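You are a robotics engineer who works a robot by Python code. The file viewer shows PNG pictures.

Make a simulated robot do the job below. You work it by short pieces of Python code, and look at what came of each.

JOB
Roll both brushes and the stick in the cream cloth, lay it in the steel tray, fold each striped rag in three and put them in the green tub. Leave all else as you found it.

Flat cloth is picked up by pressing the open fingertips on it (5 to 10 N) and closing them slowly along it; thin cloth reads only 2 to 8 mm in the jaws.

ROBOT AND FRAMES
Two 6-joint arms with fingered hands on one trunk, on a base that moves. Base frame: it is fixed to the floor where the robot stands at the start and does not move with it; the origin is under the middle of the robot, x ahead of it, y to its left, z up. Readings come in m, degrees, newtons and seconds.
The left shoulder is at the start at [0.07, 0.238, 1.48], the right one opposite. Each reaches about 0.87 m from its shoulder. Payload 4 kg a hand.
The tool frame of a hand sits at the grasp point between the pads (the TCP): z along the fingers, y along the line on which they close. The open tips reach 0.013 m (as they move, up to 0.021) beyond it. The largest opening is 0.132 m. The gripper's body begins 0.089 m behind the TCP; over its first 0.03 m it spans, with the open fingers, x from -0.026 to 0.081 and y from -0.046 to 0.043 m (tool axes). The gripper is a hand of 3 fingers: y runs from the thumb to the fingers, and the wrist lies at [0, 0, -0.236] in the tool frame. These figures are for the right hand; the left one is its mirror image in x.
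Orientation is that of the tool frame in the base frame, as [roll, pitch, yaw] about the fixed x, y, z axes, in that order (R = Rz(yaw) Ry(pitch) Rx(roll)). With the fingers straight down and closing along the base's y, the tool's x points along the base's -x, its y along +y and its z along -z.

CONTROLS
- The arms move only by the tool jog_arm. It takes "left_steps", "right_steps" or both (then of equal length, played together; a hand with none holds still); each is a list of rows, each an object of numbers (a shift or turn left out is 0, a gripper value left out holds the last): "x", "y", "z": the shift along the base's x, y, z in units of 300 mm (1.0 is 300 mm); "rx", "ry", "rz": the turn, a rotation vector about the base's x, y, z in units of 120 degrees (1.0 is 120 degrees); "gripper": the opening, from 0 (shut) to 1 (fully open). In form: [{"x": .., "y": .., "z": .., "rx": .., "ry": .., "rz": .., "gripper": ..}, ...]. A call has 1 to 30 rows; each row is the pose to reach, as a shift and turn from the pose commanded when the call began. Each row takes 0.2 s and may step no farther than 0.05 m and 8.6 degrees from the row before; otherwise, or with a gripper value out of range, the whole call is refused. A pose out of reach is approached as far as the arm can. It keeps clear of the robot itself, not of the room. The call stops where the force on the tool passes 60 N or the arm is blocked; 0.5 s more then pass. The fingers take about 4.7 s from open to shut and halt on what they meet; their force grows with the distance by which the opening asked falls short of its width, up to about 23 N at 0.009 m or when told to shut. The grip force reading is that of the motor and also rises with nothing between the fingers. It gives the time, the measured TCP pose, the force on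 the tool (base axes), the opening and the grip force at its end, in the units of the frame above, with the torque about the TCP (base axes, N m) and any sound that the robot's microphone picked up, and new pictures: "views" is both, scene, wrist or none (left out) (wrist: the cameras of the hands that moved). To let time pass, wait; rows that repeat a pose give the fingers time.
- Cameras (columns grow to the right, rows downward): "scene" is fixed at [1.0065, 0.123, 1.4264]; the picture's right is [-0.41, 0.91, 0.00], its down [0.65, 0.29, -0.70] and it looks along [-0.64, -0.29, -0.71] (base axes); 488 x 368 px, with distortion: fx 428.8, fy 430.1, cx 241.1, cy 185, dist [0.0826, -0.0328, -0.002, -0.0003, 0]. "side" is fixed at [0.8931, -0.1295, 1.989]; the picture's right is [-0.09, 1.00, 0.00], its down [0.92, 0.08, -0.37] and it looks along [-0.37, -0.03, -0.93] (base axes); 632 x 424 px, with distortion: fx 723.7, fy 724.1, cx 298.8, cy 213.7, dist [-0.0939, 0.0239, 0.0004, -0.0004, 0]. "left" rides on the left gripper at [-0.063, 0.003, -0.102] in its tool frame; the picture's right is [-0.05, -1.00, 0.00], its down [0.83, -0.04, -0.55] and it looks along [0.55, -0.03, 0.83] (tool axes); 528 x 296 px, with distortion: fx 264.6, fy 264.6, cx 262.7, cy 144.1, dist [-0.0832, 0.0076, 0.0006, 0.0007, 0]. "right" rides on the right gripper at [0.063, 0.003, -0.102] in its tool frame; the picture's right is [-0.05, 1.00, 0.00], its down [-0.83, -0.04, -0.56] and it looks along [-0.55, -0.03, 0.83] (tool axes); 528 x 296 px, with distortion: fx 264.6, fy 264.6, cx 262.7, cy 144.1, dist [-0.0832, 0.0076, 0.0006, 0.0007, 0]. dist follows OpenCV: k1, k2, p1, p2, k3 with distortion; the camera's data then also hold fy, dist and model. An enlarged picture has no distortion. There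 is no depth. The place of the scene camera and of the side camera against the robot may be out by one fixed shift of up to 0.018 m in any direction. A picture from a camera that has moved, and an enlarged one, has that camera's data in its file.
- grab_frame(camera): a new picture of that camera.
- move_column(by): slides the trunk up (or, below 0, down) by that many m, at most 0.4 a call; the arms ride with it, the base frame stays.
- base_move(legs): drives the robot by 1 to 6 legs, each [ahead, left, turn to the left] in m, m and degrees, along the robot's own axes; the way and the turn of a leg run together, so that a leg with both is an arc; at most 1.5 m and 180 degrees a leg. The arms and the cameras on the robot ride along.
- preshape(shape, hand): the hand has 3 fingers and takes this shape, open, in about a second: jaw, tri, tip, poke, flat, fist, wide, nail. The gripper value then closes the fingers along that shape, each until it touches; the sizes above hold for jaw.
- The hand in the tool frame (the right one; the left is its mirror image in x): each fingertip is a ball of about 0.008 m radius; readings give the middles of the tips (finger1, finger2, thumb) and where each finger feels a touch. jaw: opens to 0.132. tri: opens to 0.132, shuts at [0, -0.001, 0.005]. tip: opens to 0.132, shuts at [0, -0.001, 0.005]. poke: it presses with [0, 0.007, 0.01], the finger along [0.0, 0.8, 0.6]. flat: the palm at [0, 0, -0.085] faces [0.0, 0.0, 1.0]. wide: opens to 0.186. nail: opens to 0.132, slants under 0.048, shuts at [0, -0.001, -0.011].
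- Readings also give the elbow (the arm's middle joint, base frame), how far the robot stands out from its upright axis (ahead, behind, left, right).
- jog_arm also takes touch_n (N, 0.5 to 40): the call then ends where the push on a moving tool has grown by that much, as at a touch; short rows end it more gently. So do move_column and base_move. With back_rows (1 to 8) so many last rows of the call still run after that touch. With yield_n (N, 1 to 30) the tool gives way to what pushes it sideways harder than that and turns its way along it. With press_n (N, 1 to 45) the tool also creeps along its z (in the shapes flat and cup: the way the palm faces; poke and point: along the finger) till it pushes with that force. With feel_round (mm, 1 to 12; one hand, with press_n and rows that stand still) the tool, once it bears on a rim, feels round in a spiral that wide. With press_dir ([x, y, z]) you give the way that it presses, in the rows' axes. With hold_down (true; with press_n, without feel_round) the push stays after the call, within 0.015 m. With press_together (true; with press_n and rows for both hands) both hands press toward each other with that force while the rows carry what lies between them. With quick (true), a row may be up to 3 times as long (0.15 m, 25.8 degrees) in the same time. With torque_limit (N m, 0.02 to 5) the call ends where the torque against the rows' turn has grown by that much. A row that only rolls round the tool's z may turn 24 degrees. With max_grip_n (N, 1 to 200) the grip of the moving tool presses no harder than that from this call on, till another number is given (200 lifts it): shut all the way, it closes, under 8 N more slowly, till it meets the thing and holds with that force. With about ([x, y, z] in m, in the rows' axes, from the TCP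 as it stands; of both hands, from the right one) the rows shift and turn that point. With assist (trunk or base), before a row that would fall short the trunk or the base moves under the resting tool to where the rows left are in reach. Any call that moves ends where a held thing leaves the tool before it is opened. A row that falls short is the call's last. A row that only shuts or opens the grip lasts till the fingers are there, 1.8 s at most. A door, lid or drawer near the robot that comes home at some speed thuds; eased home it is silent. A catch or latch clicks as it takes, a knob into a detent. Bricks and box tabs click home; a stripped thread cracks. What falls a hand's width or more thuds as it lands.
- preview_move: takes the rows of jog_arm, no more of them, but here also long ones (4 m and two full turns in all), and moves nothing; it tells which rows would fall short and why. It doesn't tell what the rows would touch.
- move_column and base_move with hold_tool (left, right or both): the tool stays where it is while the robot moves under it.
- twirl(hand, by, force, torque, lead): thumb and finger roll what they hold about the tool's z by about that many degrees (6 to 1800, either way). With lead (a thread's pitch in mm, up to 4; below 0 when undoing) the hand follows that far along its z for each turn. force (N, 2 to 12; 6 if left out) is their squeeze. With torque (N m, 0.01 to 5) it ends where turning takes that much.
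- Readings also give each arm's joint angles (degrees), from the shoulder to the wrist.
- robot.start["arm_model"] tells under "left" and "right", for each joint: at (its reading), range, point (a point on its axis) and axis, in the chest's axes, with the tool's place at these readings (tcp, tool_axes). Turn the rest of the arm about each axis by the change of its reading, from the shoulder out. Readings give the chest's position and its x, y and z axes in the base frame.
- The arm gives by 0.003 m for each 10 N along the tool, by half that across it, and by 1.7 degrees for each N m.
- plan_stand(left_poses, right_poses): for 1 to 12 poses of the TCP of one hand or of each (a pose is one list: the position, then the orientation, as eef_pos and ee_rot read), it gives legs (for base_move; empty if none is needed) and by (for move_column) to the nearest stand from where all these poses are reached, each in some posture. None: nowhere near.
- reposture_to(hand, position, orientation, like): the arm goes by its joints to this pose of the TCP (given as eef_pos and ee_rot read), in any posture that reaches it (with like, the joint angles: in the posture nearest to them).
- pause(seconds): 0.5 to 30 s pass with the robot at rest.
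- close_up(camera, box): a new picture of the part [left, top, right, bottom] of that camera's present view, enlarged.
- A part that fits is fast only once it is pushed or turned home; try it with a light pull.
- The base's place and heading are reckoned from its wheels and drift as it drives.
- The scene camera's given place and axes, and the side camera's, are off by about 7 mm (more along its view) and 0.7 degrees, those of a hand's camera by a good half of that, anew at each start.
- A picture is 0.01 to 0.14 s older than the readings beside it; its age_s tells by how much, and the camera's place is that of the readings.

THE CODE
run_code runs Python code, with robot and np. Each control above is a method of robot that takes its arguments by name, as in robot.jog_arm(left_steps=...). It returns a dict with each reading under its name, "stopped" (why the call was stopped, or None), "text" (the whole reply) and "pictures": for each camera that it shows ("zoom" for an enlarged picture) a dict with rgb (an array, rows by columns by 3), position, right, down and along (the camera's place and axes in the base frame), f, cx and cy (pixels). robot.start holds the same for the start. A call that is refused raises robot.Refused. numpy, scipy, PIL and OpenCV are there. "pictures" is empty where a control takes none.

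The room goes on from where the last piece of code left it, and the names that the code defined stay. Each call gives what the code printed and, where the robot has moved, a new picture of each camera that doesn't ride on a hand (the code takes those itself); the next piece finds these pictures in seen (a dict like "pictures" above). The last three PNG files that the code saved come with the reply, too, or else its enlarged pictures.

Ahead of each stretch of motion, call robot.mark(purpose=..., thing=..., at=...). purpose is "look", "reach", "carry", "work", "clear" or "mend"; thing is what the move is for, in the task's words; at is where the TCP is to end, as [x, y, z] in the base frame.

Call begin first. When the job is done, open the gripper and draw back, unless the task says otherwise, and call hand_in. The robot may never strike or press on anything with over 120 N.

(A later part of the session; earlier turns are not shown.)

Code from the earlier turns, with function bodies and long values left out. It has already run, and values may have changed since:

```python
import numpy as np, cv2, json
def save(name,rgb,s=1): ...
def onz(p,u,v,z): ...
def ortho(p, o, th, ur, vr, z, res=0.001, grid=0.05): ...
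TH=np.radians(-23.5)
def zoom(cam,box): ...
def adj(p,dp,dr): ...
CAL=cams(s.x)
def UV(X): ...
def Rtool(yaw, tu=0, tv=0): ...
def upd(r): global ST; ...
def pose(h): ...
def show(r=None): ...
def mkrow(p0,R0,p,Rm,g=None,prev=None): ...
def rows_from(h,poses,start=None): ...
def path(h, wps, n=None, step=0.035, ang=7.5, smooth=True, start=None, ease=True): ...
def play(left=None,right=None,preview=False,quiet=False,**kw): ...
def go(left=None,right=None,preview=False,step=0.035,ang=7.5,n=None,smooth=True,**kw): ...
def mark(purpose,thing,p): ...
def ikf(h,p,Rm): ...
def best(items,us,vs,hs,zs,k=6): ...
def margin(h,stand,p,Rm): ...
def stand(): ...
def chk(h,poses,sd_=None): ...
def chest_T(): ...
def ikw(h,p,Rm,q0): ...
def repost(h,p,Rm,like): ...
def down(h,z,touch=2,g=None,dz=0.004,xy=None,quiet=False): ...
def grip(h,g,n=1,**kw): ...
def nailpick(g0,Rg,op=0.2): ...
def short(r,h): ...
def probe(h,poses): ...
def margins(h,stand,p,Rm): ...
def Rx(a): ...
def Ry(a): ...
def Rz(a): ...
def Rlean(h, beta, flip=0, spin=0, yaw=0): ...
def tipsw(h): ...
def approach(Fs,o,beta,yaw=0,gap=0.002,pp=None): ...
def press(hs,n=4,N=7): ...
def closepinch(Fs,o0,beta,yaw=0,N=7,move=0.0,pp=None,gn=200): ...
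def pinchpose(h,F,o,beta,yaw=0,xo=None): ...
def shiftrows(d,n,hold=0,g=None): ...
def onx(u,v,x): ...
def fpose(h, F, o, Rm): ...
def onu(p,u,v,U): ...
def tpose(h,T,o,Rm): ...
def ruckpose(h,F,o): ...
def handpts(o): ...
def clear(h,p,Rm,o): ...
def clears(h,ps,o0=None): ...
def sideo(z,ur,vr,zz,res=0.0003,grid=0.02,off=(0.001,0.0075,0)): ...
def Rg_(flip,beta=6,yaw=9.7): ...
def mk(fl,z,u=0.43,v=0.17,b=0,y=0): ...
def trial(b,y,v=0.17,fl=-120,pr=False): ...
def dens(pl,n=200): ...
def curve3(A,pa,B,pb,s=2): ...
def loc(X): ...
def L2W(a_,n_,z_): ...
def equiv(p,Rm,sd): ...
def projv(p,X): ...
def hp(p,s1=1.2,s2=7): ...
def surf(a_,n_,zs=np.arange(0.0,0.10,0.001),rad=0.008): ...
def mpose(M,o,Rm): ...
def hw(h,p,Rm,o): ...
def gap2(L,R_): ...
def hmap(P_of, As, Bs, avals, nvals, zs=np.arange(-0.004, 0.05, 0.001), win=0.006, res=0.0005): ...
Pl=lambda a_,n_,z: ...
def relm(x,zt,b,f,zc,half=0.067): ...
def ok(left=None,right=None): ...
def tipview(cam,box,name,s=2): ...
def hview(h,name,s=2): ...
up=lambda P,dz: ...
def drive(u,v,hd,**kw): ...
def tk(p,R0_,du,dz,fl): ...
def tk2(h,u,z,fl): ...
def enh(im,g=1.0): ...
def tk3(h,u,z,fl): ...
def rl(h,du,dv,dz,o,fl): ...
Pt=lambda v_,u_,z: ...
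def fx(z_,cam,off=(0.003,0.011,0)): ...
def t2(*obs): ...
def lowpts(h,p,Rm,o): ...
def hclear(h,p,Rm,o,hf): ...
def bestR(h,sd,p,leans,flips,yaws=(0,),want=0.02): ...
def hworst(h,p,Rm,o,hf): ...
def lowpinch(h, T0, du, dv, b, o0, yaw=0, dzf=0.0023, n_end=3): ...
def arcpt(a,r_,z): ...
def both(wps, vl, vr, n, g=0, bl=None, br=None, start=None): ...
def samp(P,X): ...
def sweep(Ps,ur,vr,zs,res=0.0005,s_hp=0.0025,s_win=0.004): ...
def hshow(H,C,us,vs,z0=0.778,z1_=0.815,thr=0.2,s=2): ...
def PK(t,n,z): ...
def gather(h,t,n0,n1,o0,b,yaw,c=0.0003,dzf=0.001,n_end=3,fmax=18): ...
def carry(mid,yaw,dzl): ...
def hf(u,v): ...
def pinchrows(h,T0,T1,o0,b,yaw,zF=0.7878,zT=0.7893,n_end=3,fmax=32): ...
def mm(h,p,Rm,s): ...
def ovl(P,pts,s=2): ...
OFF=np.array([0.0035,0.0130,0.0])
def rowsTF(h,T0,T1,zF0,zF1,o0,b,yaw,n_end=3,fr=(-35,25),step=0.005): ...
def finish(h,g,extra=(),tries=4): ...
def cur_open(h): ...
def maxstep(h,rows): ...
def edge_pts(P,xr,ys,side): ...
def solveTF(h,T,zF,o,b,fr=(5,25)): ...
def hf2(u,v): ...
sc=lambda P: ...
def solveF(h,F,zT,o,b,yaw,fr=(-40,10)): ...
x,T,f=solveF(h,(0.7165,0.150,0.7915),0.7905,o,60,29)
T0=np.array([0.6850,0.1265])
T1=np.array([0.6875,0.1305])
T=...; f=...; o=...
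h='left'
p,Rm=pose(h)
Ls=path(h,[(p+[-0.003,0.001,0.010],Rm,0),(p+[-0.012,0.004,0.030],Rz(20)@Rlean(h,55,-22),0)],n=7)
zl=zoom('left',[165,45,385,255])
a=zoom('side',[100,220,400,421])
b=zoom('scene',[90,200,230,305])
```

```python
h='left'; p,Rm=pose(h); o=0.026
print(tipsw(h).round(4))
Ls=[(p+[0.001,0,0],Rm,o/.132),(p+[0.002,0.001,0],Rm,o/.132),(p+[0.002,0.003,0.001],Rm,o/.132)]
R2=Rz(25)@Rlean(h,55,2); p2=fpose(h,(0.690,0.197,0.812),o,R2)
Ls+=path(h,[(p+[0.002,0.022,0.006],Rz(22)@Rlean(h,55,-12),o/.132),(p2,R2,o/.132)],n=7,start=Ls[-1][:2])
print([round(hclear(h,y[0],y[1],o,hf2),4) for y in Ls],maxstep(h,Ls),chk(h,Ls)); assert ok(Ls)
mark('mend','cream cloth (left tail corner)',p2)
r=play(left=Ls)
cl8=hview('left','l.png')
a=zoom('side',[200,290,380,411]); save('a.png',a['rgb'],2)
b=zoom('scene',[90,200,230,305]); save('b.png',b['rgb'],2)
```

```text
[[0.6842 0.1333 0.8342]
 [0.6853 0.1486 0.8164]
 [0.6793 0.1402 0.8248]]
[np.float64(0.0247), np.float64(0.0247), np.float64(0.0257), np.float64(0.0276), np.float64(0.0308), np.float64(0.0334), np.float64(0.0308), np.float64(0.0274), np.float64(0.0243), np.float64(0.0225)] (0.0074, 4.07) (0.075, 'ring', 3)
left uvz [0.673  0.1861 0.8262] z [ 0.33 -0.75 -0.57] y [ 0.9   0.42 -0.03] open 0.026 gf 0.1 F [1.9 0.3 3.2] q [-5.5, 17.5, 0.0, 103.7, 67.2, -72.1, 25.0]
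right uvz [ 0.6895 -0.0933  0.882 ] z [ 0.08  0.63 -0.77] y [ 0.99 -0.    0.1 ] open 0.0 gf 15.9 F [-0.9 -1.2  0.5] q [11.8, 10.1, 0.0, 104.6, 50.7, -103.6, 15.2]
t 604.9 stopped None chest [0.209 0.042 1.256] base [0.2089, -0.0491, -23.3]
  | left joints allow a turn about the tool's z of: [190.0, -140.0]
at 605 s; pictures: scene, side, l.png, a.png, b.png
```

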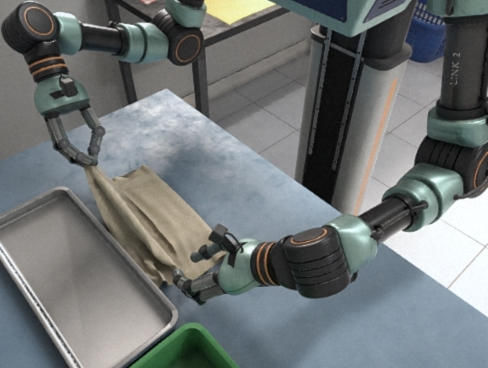

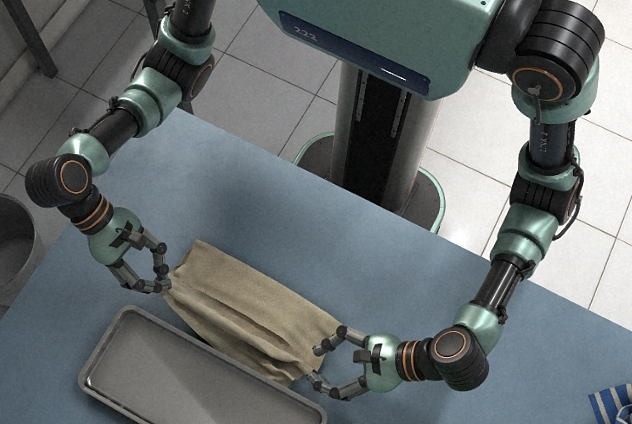

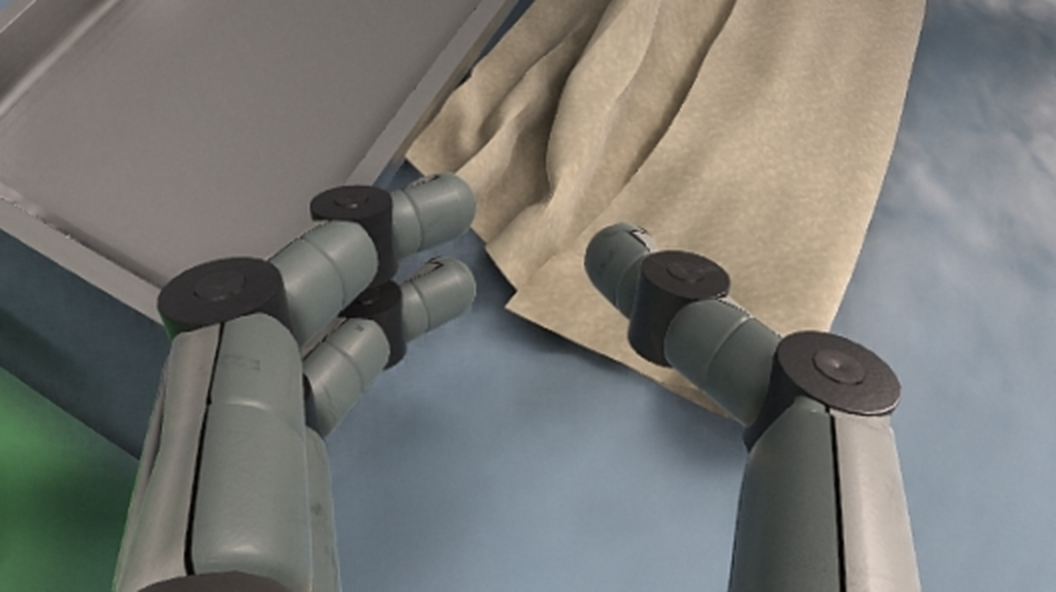

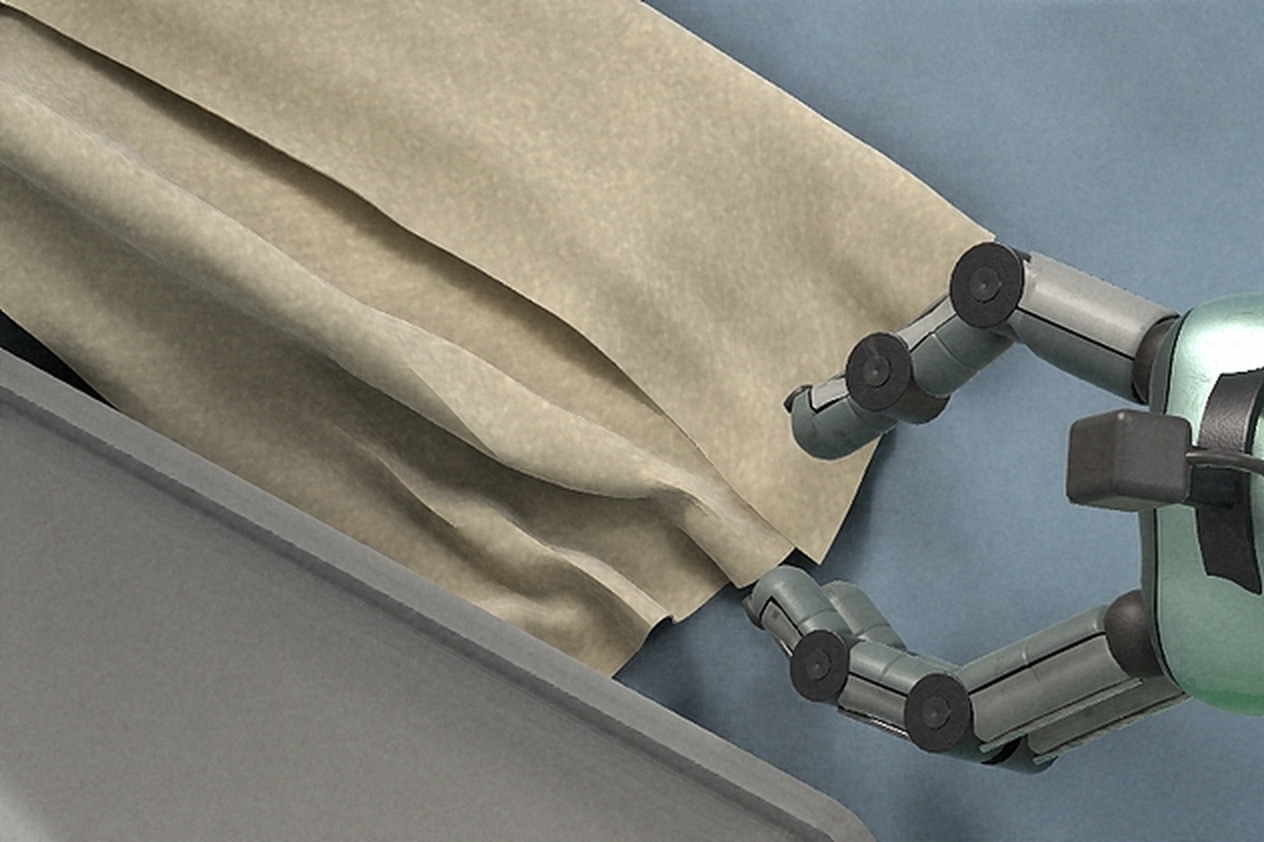

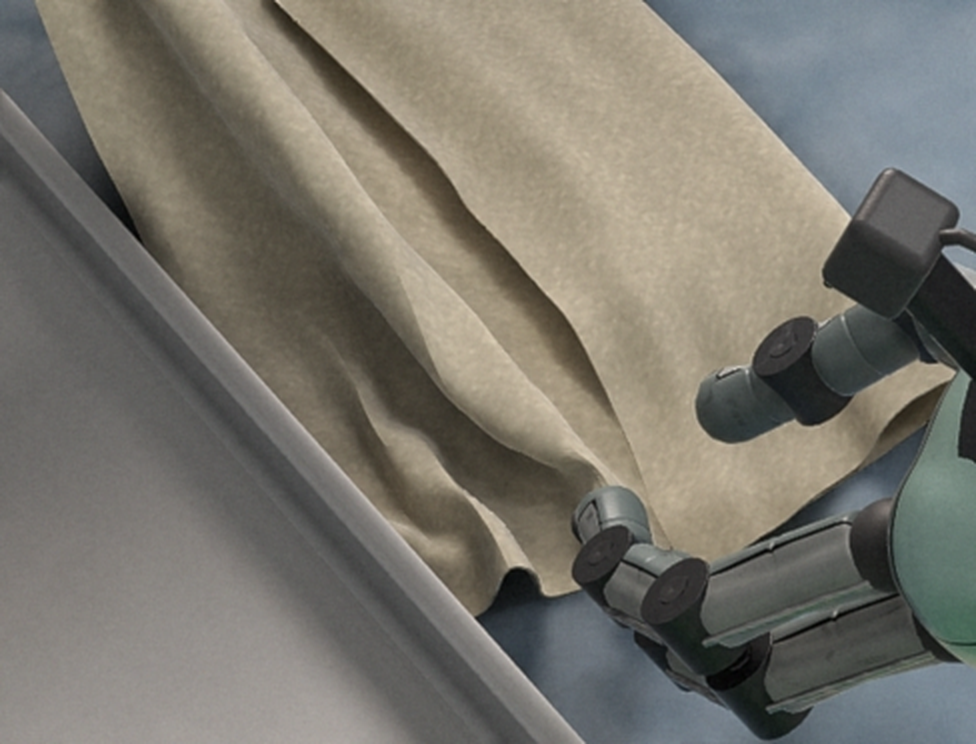

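```python
a=zoom('side',[150,270,290,400]); save('a.png',a['rgb'],2); A=fx(a,'side',OFF)
b=zoom('scene',[60,150,200,280]); save('b.png',b['rgb'],2); B=fx(b,'scene',OFF)
zr=zoom('right',[220,0,400,190]); save('zr.png',enh(zr['rgb']),2)
```

```text
at 605 s; pictures: a.png, b.png, zr.png
```

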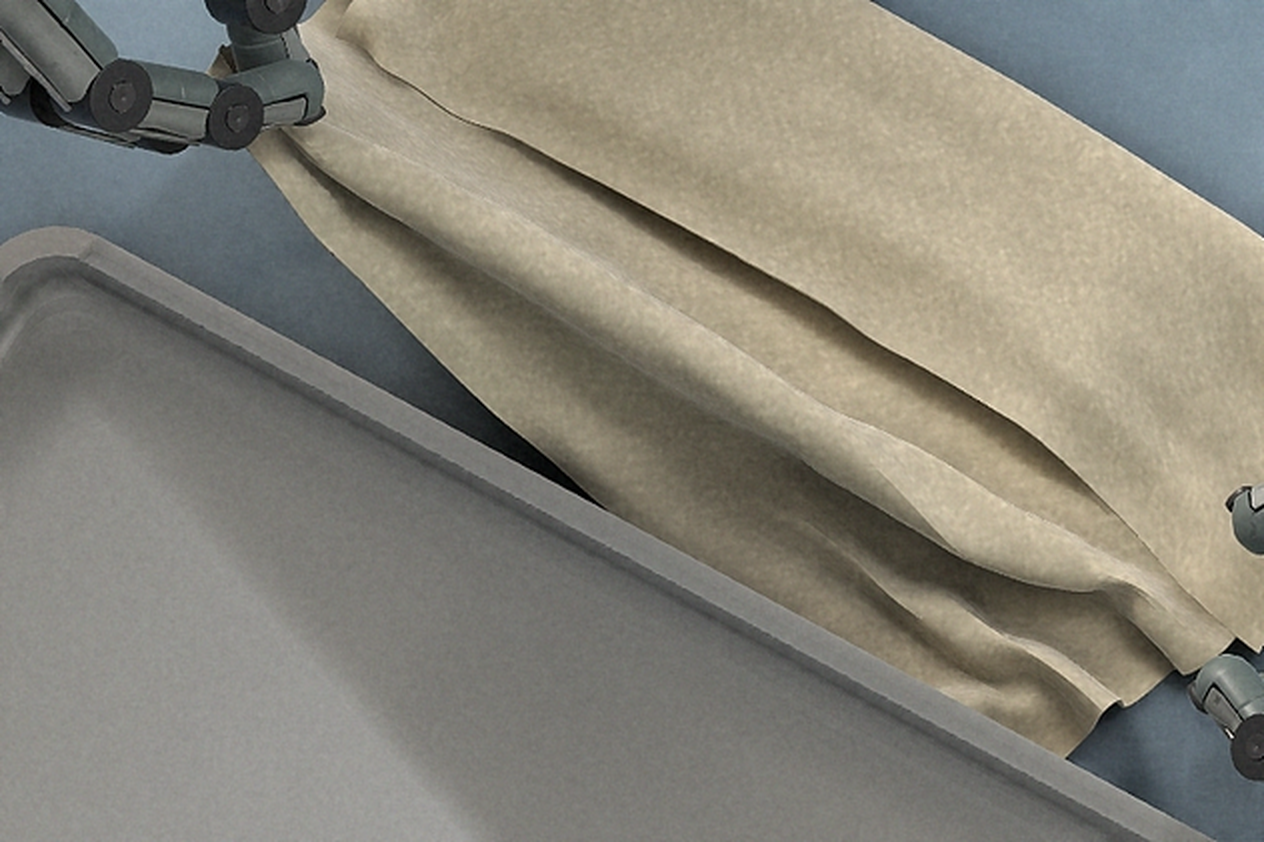

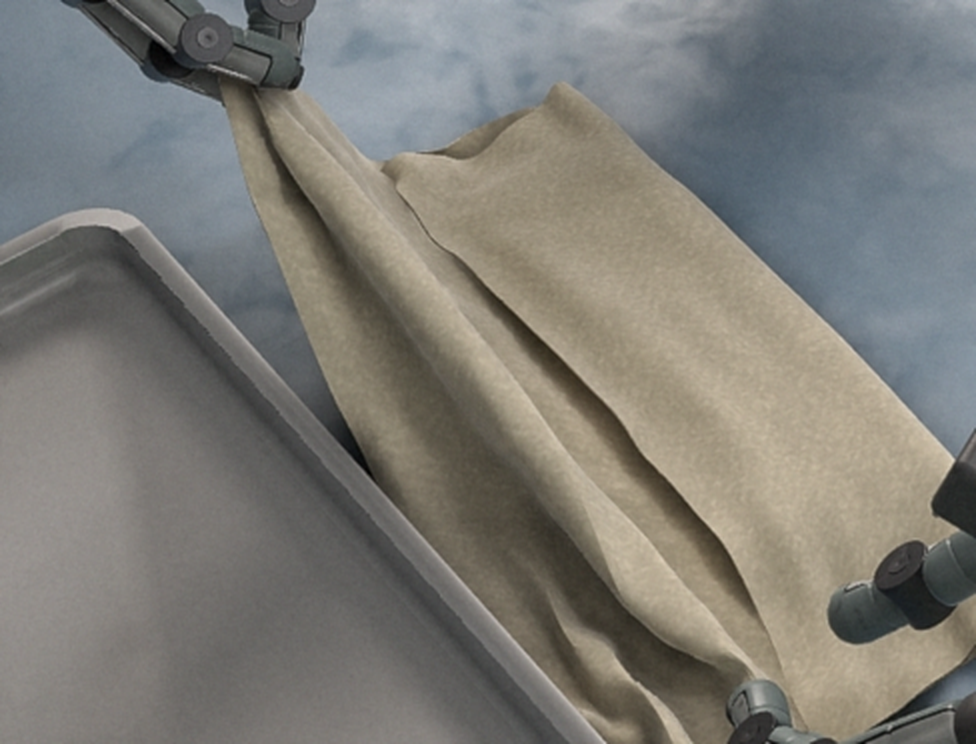

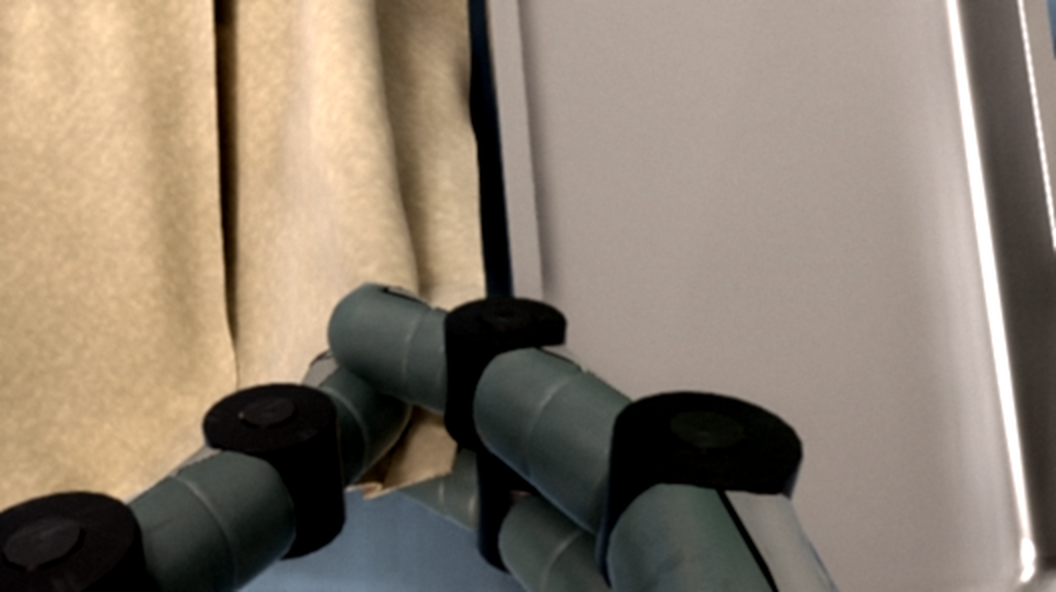

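```python
print(curve3(zr,[(485,295),(481,230),(476,160),(471,100),(470,30)],B,[(222,90),(245,180),(275,255),(305,330),(340,410),(378,485)]).round(4))
print(curve3(zr,[(485,295),(481,230),(476,160),(471,100),(470,30)],A,[(250,152),(290,200),(330,252),(400,320),(460,380),(520,435),(605,508)]).round(4))
print(curve3(zr,[(416,270),(405,210),(390,140),(380,70),(376,10)],B,[(262,100),(275,155),(320,215),(380,300),(450,385),(520,455)]).round(4))
C8=adj(cl8,*CAL['left']); print(t2((C8,404,158),(C8,404,158.1)) if False else UV(onz(C8,404/2,158/2,0.782)).round(4))
```

```text
[[ 0.7117 -0.0669  0.8581  0.    ]
 [ 0.7162 -0.0465  0.8376  0.    ]
 [ 0.7222 -0.0177  0.81    0.    ]
 [ 0.7259  0.009   0.7909  0.    ]
 [ 0.7267  0.0217  0.802   0.0025]]
[[ 0.709  -0.0704  0.8704  0.    ]
 [ 0.7149 -0.0488  0.8433  0.    ]
 [ 0.7207 -0.0209  0.8166  0.    ]
 [ 0.7249  0.0064  0.7955  0.    ]
 [ 0.7265  0.0225  0.8006  0.002 ]]
[[ 0.699  -0.0613  0.857   0.    ]
 [ 0.6985 -0.0468  0.8497  0.    ]
 [ 0.6977 -0.0247  0.8349  0.    ]
 [ 0.6971 -0.0036  0.8267  0.    ]
 [ 0.6971  0.0131  0.8237  0.    ]]
[0.7331 0.1503 0.782 ]
at 605 s; pictures: none, as the robot has not moved
```

```python
h='right'
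Rs=path(h,[((0.655,-0.094,0.889),Rlean(h,41,-14),0),((0.622,-0.095,0.883),Rlean(h,43,-22),0),((0.595,-0.096,0.866),Rlean(h,45,-28),0)],n=9)
print(maxstep(h,Rs),chk(h,Rs)); assert ok(None,Rs)
mark('work','cream cloth (roll the tail over)',Rs[-1][0])
r=play(right=Rs)
cl8=hview('left','l.png')
a=zoom('side',[130,210,370,400]); save('a.png',a['rgb'],2)
b=zoom('scene',[70,150,250,310]); save('b.png',b['rgb'],2)
```

```text
(0.013, 2.93) (0.027, 'ring', 8)
left uvz [0.6734 0.1854 0.826 ] z [ 0.33 -0.75 -0.57] y [ 0.9   0.42 -0.03] open 0.026 gf 0.0 F [1.8 0.4 3.2] q [-5.3, 17.3, 0.0, 103.4, 67.0, -72.2, 24.9]
right uvz [ 0.5959 -0.0966  0.8658] z [ 0.33  0.71 -0.62] y [0.88 0.   0.47] open 0.0 gf 15.6 F [-1.4 -1.1  0.4] q [-19.3, 24.8, 0.0, 124.8, 64.3, -69.7, -0.7]
t 607.2 stopped None chest [0.208 0.041 1.256] base [0.2089, -0.0491, -23.3]
  | right joints allow a turn about the tool's z of: [170.0, -170.0]
at 607 s; pictures: scene, side, l.png, a.png, b.png
```

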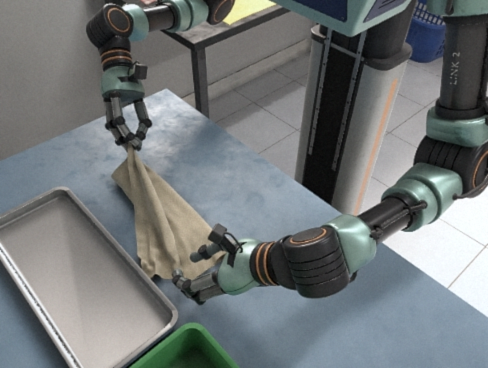

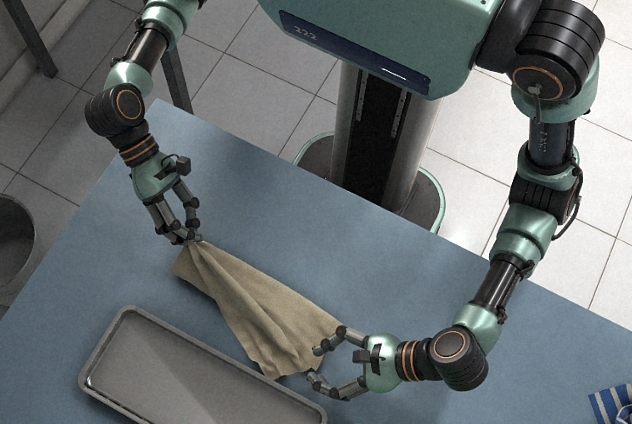

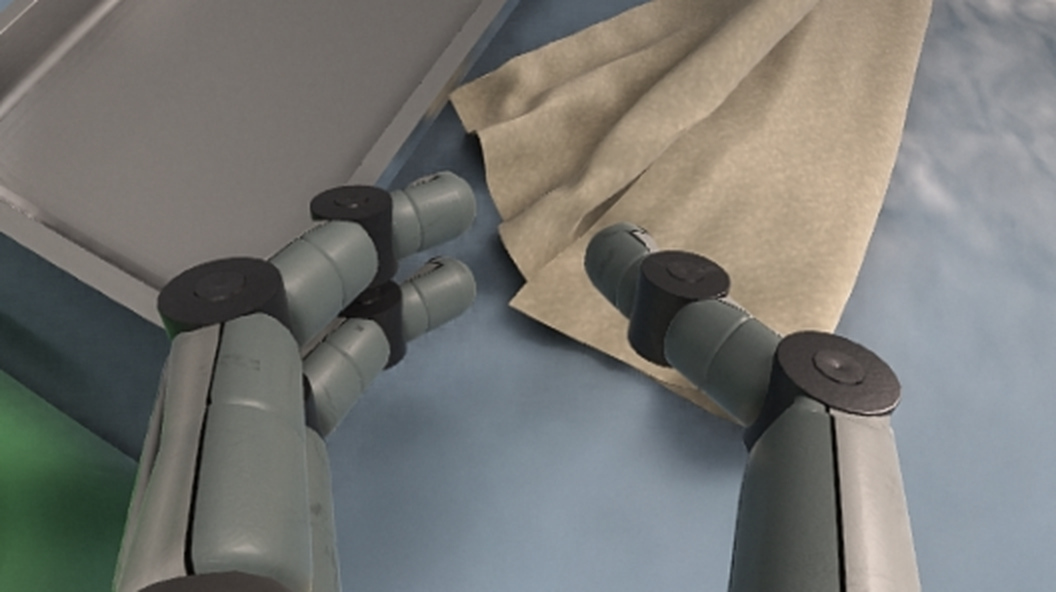

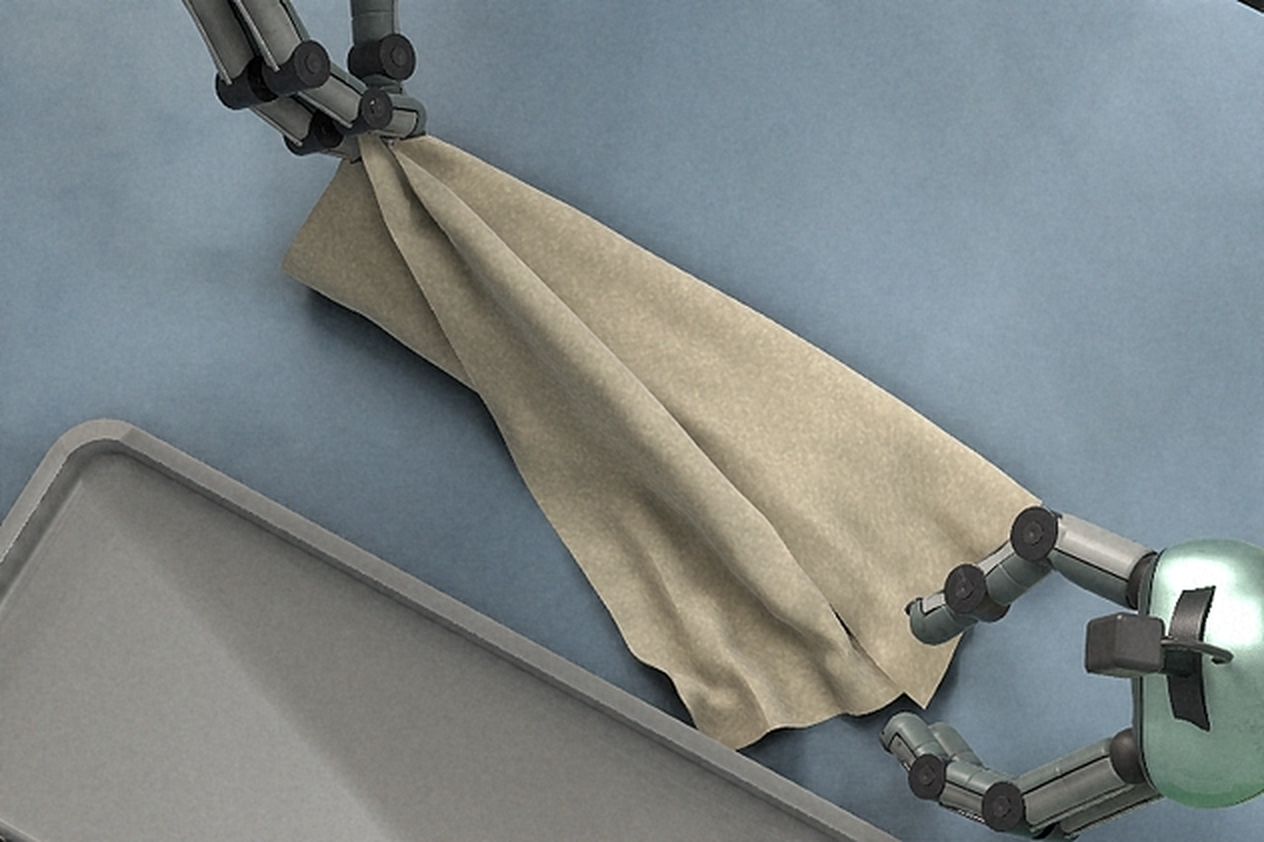

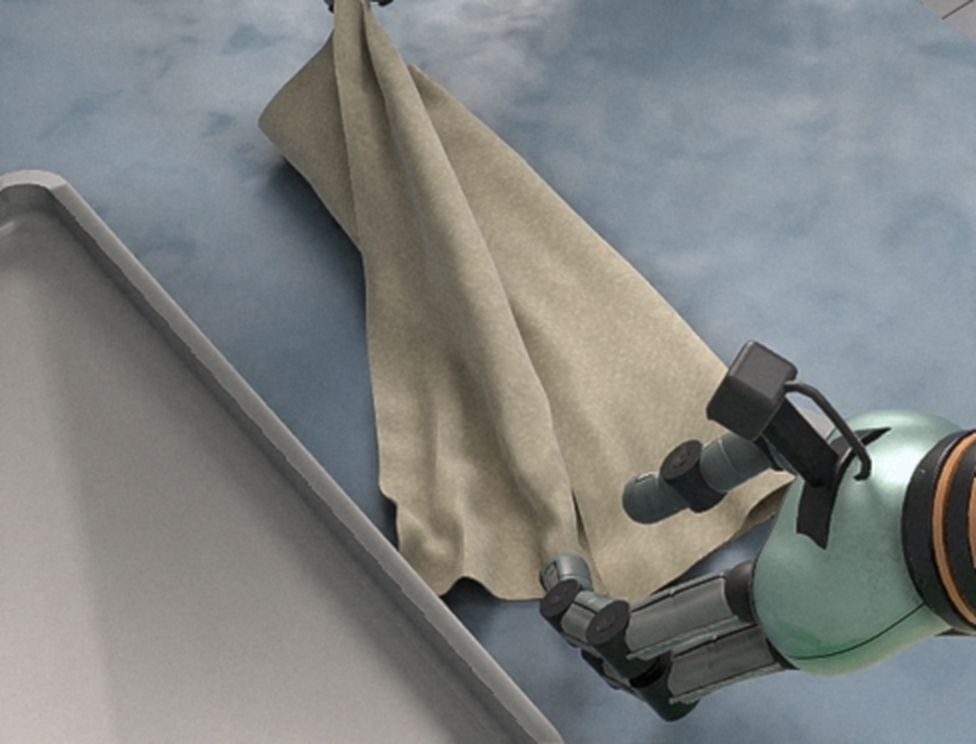

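```python
zl=zoom('left',[205,5,345,135]); save('zl.png',enh(zl['rgb']),2); ZL=adj(zl,*CAL['left'])
a=zoom('side',[235,325,335,400]); save('a.png',a['rgb'],2); A=fx(a,'side',OFF)
b=zoom('scene',[120,225,210,295]); save('b.png',b['rgb'],2); B=fx(b,'scene',OFF)
us,vs,H,C=sweep([ZL,A,B],(0.655,0.745),(0.06,0.18),np.arange(0.772,0.825,0.001),res=0.0003,s_hp=0.002,s_win=0.003)
for i in range(0,len(us),13): print('%.3f'%us[i],' '.join('%4d'%round((H[i,j]-0.78)*1000) if C[i,j]>0.25 else '   .' for j in range(0,len(vs),20)))
print('     ',' '.join('%4d'%round(x*1000) for x in vs[::20]))
```

```text
0.745   35    .    .    .    .    5    5    6    6    6    7    7    7    7    8    8    8    3    .    .
0.741   35    .   19   18   18   19    2    2    2   20   20    2    2    3    3    3    4    4    3   -3
0.737   34    .   19   19   19   19   19   20   20   20   20   20   20   20    4    4    4   -4   -3   -3
0.733    .    .   19   19   19   20   20   20   20   13   13   21   21   21   15   15   15   -4   -3   -4
0.729    .   21   20   20   21   21   21   21   21   13   12   22   22   22   16   16   16   20   21   21
0.726   19    .   14   14   14   21   14   39    .    .   11   22   16   22   16   16   16    .    .    .
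0.722    3    .    .    .    .    .    .    .   39    .   -1   -2   10   22   12    .    .    .    .    .
0.718    .    .    .    .    0    .    .   15   39    .    1    0    6   12   12   10    7    .    .    .
0.714    .    .    .    .    0   42    .   15   38    .    1    3    4    6   12   10    6    4    4    .
0.710   31    .    .    .    .   42    .    .   14   25   24    5    2    1    1   -2    .    4    4    4
0.706    .    .    .    .    .    1    .    .   14   25   25    9    3    1    1    .    .    .    .    4
0.702    .   -2   28    .    .    .    .    .    .   24   24   10    8    4    3    7    .    .    .    .
0.698   -1    .    .   -8    .    .    .    .    .    .   24   11    9    7    8    6    6    .    .    .
0.694    .    .    .    .    .    .    .    .    .    .   23    .   10   10   33    7    7    7   17    5
0.690    .    .    .    .    .   36    5    .    .    .   39   -4    4   10   10    8    7    7    6    4
0.687    .    .    .    .    .    7    6    6   37   31   25   21    .    5   10    8    7    8    7    5
0.683    .    .   40   40    .    6    7    8    5   34   28    0   -3    .   30   28   -4   -8    8    8
0.679    .    .   39   40   40   23   14   15   13   16    0    5   -4   -5    2   -1   -4   26    9    9
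0.675   30    .    .   39   15   20   18   15   14   16   17   18   18   19   18    0   -4   -3   26    9
0.671    .    .    .    .   14   18   18   15   12   17   18   18   19   21   23   20    .    .    5    4
0.667    .    .    .    7    0    .    .   23    9    .   20   19   20   24   27   28   21    .    7    4
0.663    .    .   37    7   42   37    .    .    .    .    .    .    .   -4   28   29   30   27    .    .
0.659    .    .   44   44   42   39   38    .    .    .    .   24    .   -5    .   32   32   30   -6    .
0.655    .    .   44   44   42   39   38    .    .    .    .   24   -2   44    7   34   32   28    1   -6
       180  174  168  162  156  150  144  138  132  126  120  114  108  102   96   90   84   78   72   66
at 607 s; pictures: zl.png, a.png, b.png
```

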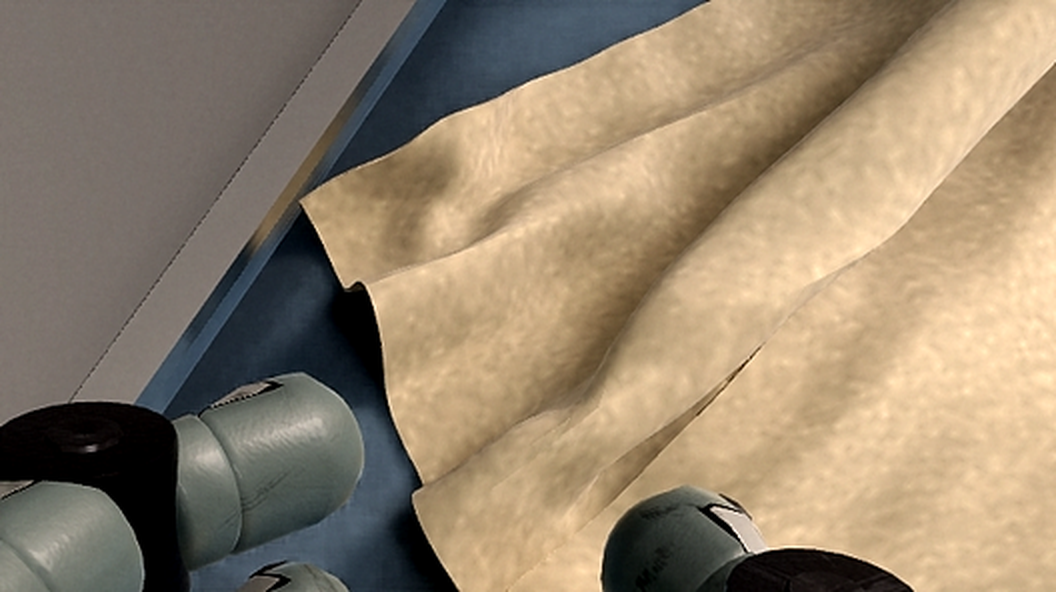

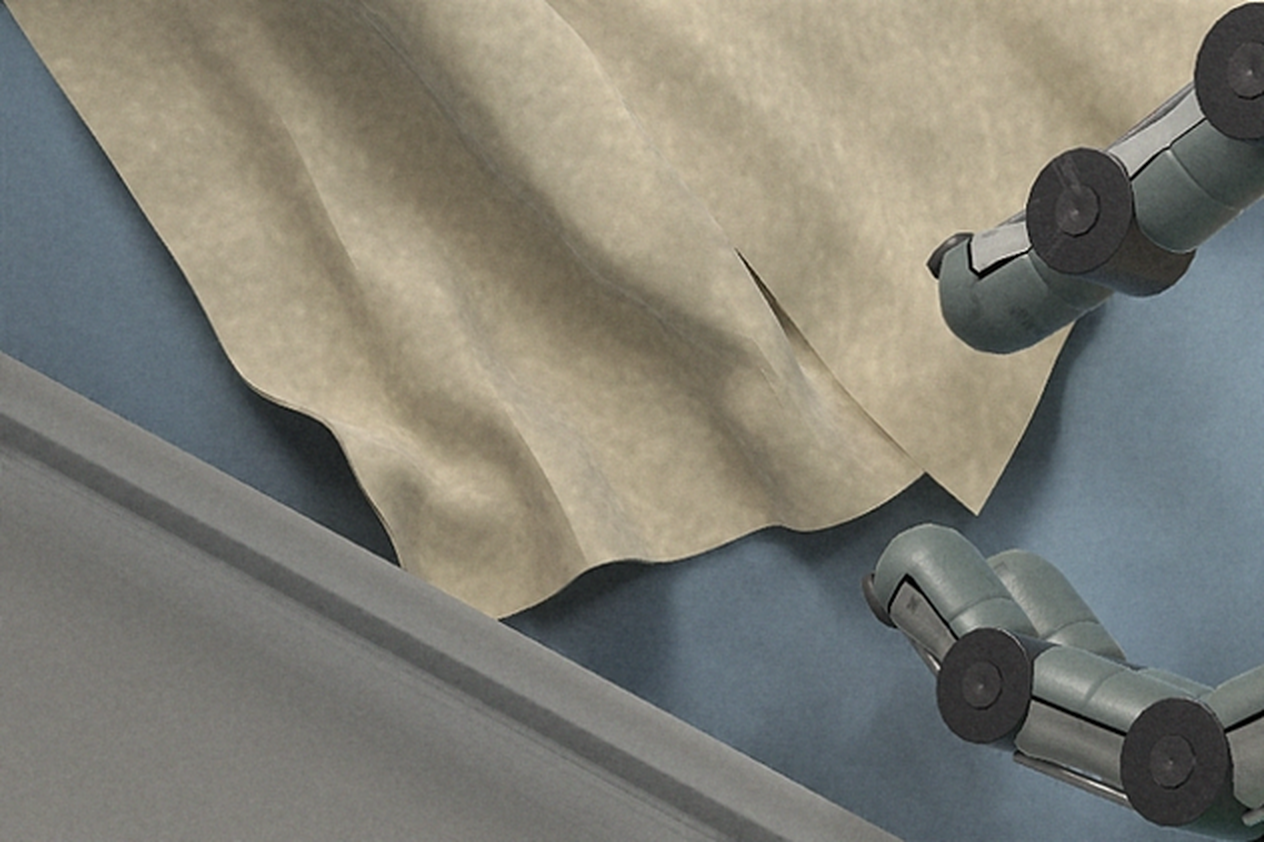

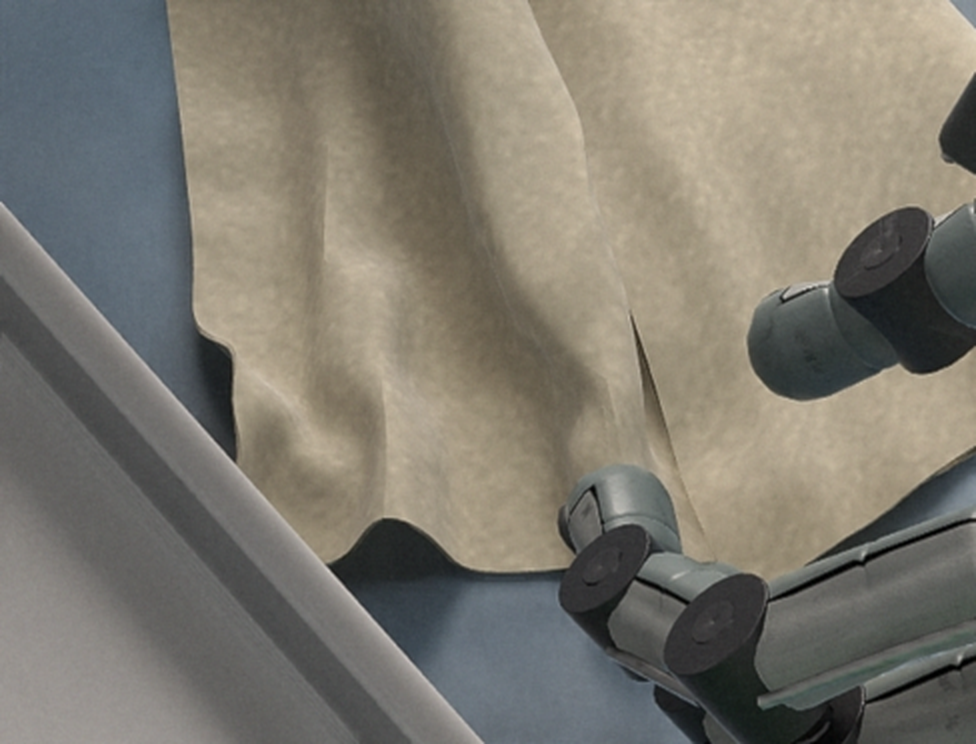

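```python
h='right'
Rs=path(h,[((0.572,-0.098,0.846),Rlean(h,47,-31),0),((0.553,-0.101,0.820),Rlean(h,49,-33),0)],n=6)
print(maxstep(h,Rs),chk(h,Rs),hclear(h,Rs[-1][0],Rs[-1][1],0.0,hf2)); assert ok(None,Rs)
r=play(right=Rs)
zl=zoom('left',[215,0,355,130]); save('zl.png',enh(zl['rgb']),2); ZL=adj(zl,*CAL['left'])
a=zoom('side',[130,210,370,400]); save('a.png',a['rgb'],2); A=fx(a,'side',OFF)
b=zoom('scene',[70,150,250,310]); save('b.png',b['rgb'],2); B=fx(b,'scene',OFF)
```

```text
(0.0126, 1.42) (0.027, 'ring', 0) 0.022097379091067904
left uvz [0.6733 0.1855 0.8262] z [ 0.33 -0.75 -0.57] y [ 0.9   0.42 -0.03] open 0.026 gf 0.1 F [1.9 0.4 3.2] q [-5.3, 17.3, 0.0, 103.4, 67.0, -72.2, 24.9]
right uvz [ 0.5528 -0.1001  0.8207] z [ 0.36  0.75 -0.55] y [ 0.84 -0.    0.55] open 0.0 gf 16.5 F [-1.4 -1.1  0.1] q [-30.5, 26.3, 0.0, 120.4, 73.5, -56.7, -19.4]
t 608.8 stopped None chest [0.208 0.042 1.256] base [0.2089, -0.0491, -23.3]
  | right joints allow a turn about the tool's z of: [190.0, -150.0]
at 609 s; pictures: scene, side, zl.png, a.png, b.png
```

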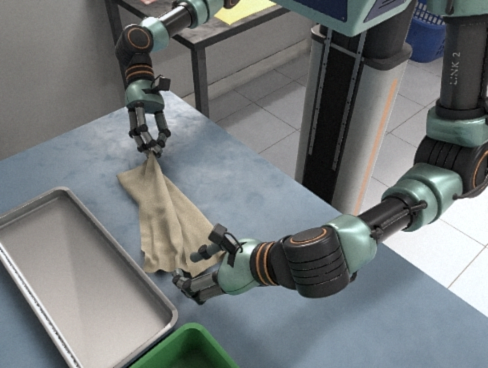

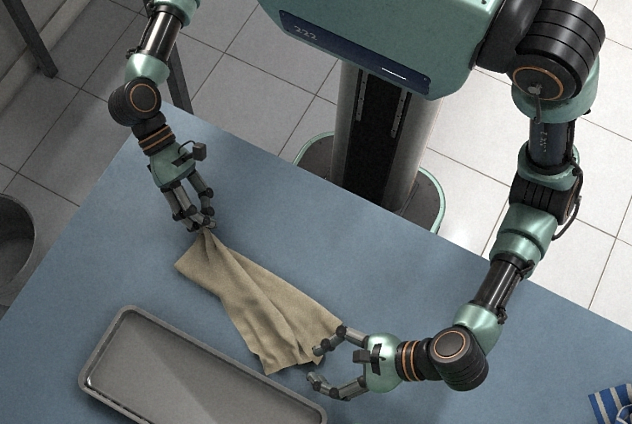

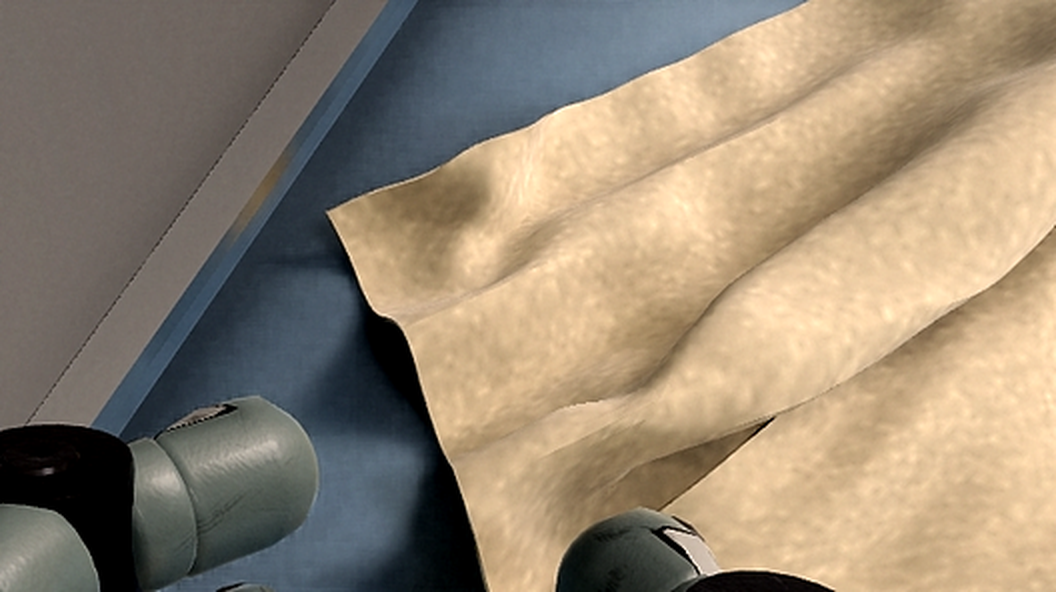

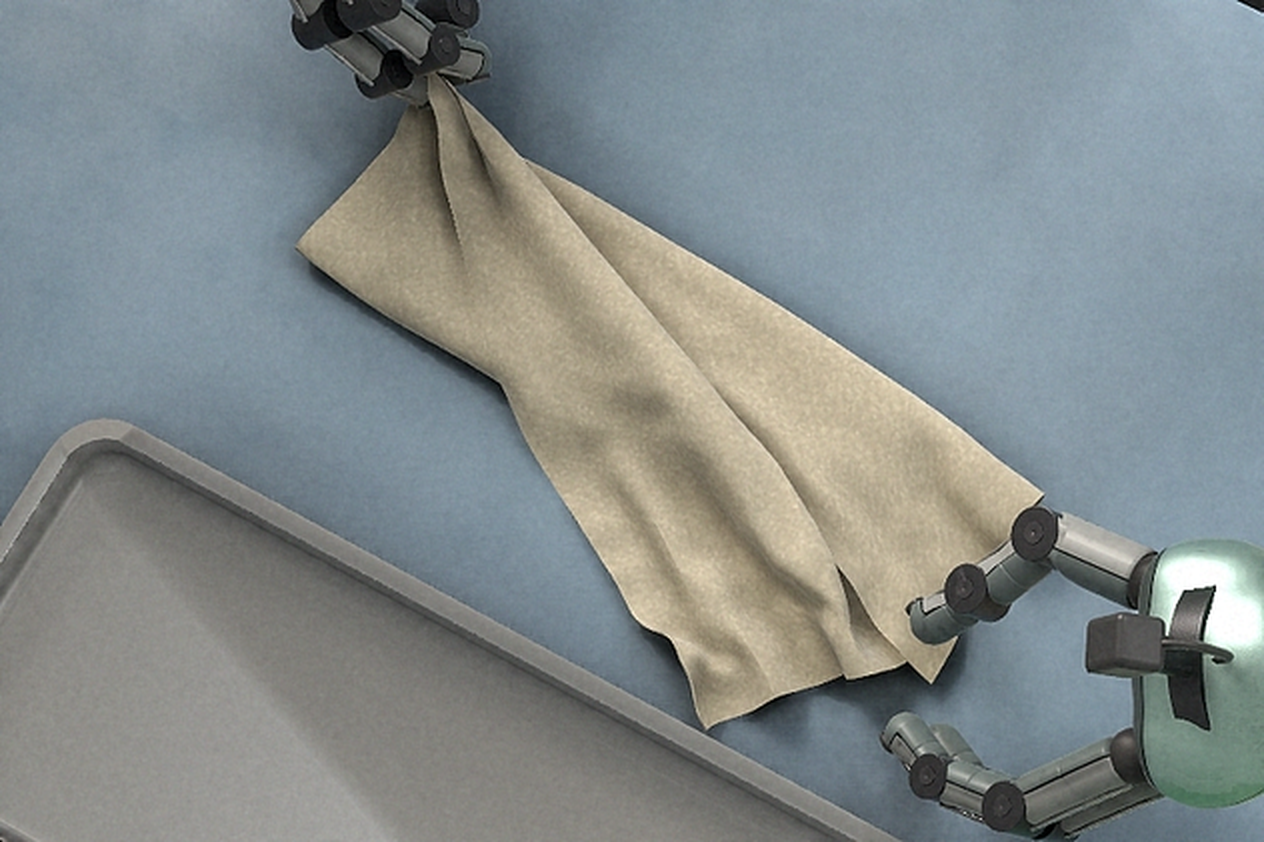

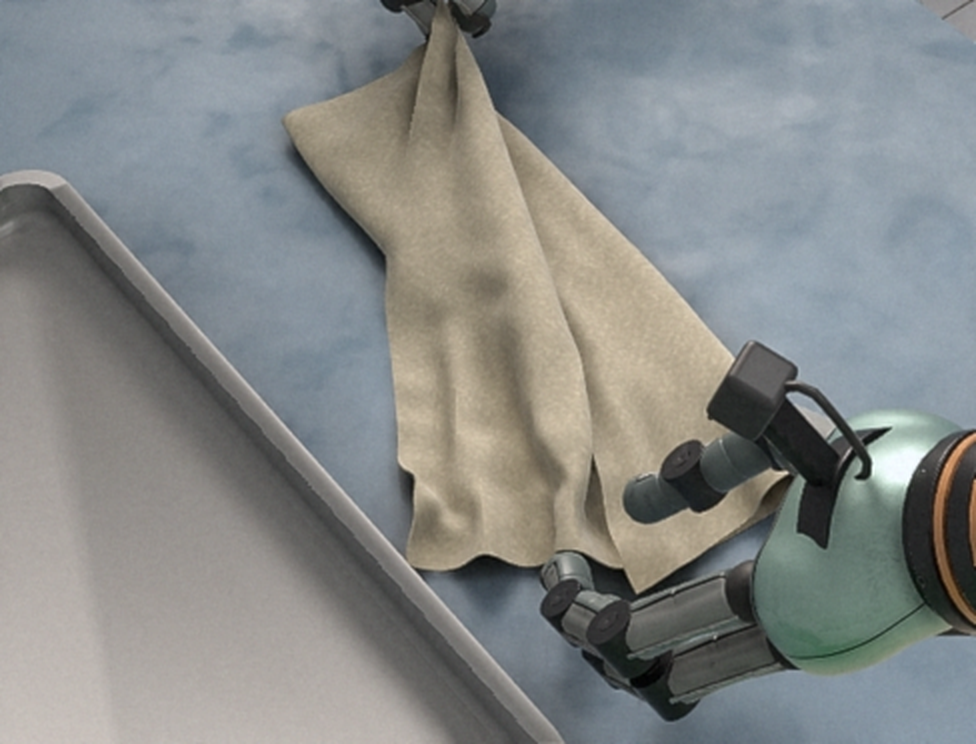

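```python
print('corner',t2((ZL,327,211),(A,707,728)),t2((ZL,327,211),(B,406,561)))
print('side ridge',t2((ZL,400,322),(B,483,555)))
print('arch',t2((ZL,540,120),(B,412,472)))
a=zoom('side',[235,320,335,395]); A=fx(a,'side',OFF)
b=zoom('scene',[120,220,210,290]); B=fx(b,'scene',OFF)
us,vs,H,C=sweep([ZL,A,B],(0.645,0.73),(0.05,0.16),np.arange(0.776,0.82,0.001),res=0.0003,s_hp=0.0015,s_win=0.004)
for i in range(0,len(us),13): print('%.3f'%us[i],' '.join('%4d'%round((H[i,j]-0.78)*1000) if C[i,j]>0.2 else '   .' for j in range(0,len(vs),20)))
print('     ',' '.join('%4d'%round(x*1000) for x in vs[::20]))
save('o.png',np.hstack([ortho(ZL,[0,0],TH,(0.62,0.75),(0.04,0.18),0.785,0.00022,0.02),ortho(A,[0,0],TH,(0.62,0.75),(0.04,0.18),0.785,0.00022,0.02)]),1)
```

```text
corner (array([0.7234, 0.1153, 0.7886]), array([0.001, 0.001])) (array([0.7245, 0.1113, 0.7846]), array([0., 0.]))
side ridge (array([0.7025, 0.129 , 0.7881]), array([0.0013, 0.0013]))
arch (array([0.7012, 0.0807, 0.789 ]), array([0.0012, 0.0012]))
0.730   21   21   21   15   15   15   15   22   16   16   16   16   17   17   17   19   19   19   19
0.726   14   14   14   15   15   15   15   15   16   16   16   16   17   17   17    .    .    .    .
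0.722    .    .   14   14    .    .   15   15   15   15   16   16   16   17    .    .    .    .    .
0.718    .    .    .    .   -4    .    .    .   14    .    .   16   17    .    .    .    .    .    .
0.714    1    .    .   -4   -4   -4    .    .    .    .    .   17   12   11    .    .    .    .    .
0.711    .    2    2   -4   -4   -4    .    .    .   -1   11   12   12   11    .    .    .    .    .
0.707    .    4    2   -1    .    .    .    .    4    0    5   12   12    9    7    .    .    .    .
0.703    .    5    2    1    .    .    .    .    4    3    4    4   12    8    6    5    4    .    .
0.699    .    .    2    1    .    .   27   27    6    3    2    1   -1    .    5    4    4    .    .
0.695    .    .    2    .    .    .   26   26    8    5    2    1   -1    .    .    .    4    4    4
0.691    .    .    .    .    .    .   25   25   10    8    4    2    .    .    .    .    .    4    4
0.687    .    .    .    .    .    .    .   25   10   10    7    .    .    5    .    .    .    .    4
0.683    .    .    .    .   19    .    .    .    .   10   10    .    .    5    5    .    .    .    .
0.679    .    .   19   18   19    .    .    .    .    .   10    .   11    8    7    7    .    .    2
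0.675    .    .   19   19   19   19    .    .    .    .    .    .   12    8    8    8    8    4    .
0.672    .    .   24   20   19   19   24    .    .    .    .    .    .    6    .    9    9    8    8
0.668   25   25   25   25   21   22   22   21   19    .    .    .    .    .    .    .   10    9    8
0.664   24   25   24   26   26   22   21   20   19   19   17    .    .    .    .    .   10   10    9
0.660    .    .   23   25   26   22   20   19   19   19   20   20    .    .    .    .    .   10   10
0.656    .    .    .    .   21   20   18   19   21   20   21   21    .    .    .    .    .    .    9
0.652    .    .    .    .    .   18    .    .   21   21   22   22   28   18    .    .    .    .    .
0.648   33    .    .    .    .   15   19    .    .   20   21   28   29   27   18    .    .    .    .
       160  154  148  142  136  130  124  118  112  106  100   94   88   82   76   70   64   58   52
at 609 s; pictures: o.png
```

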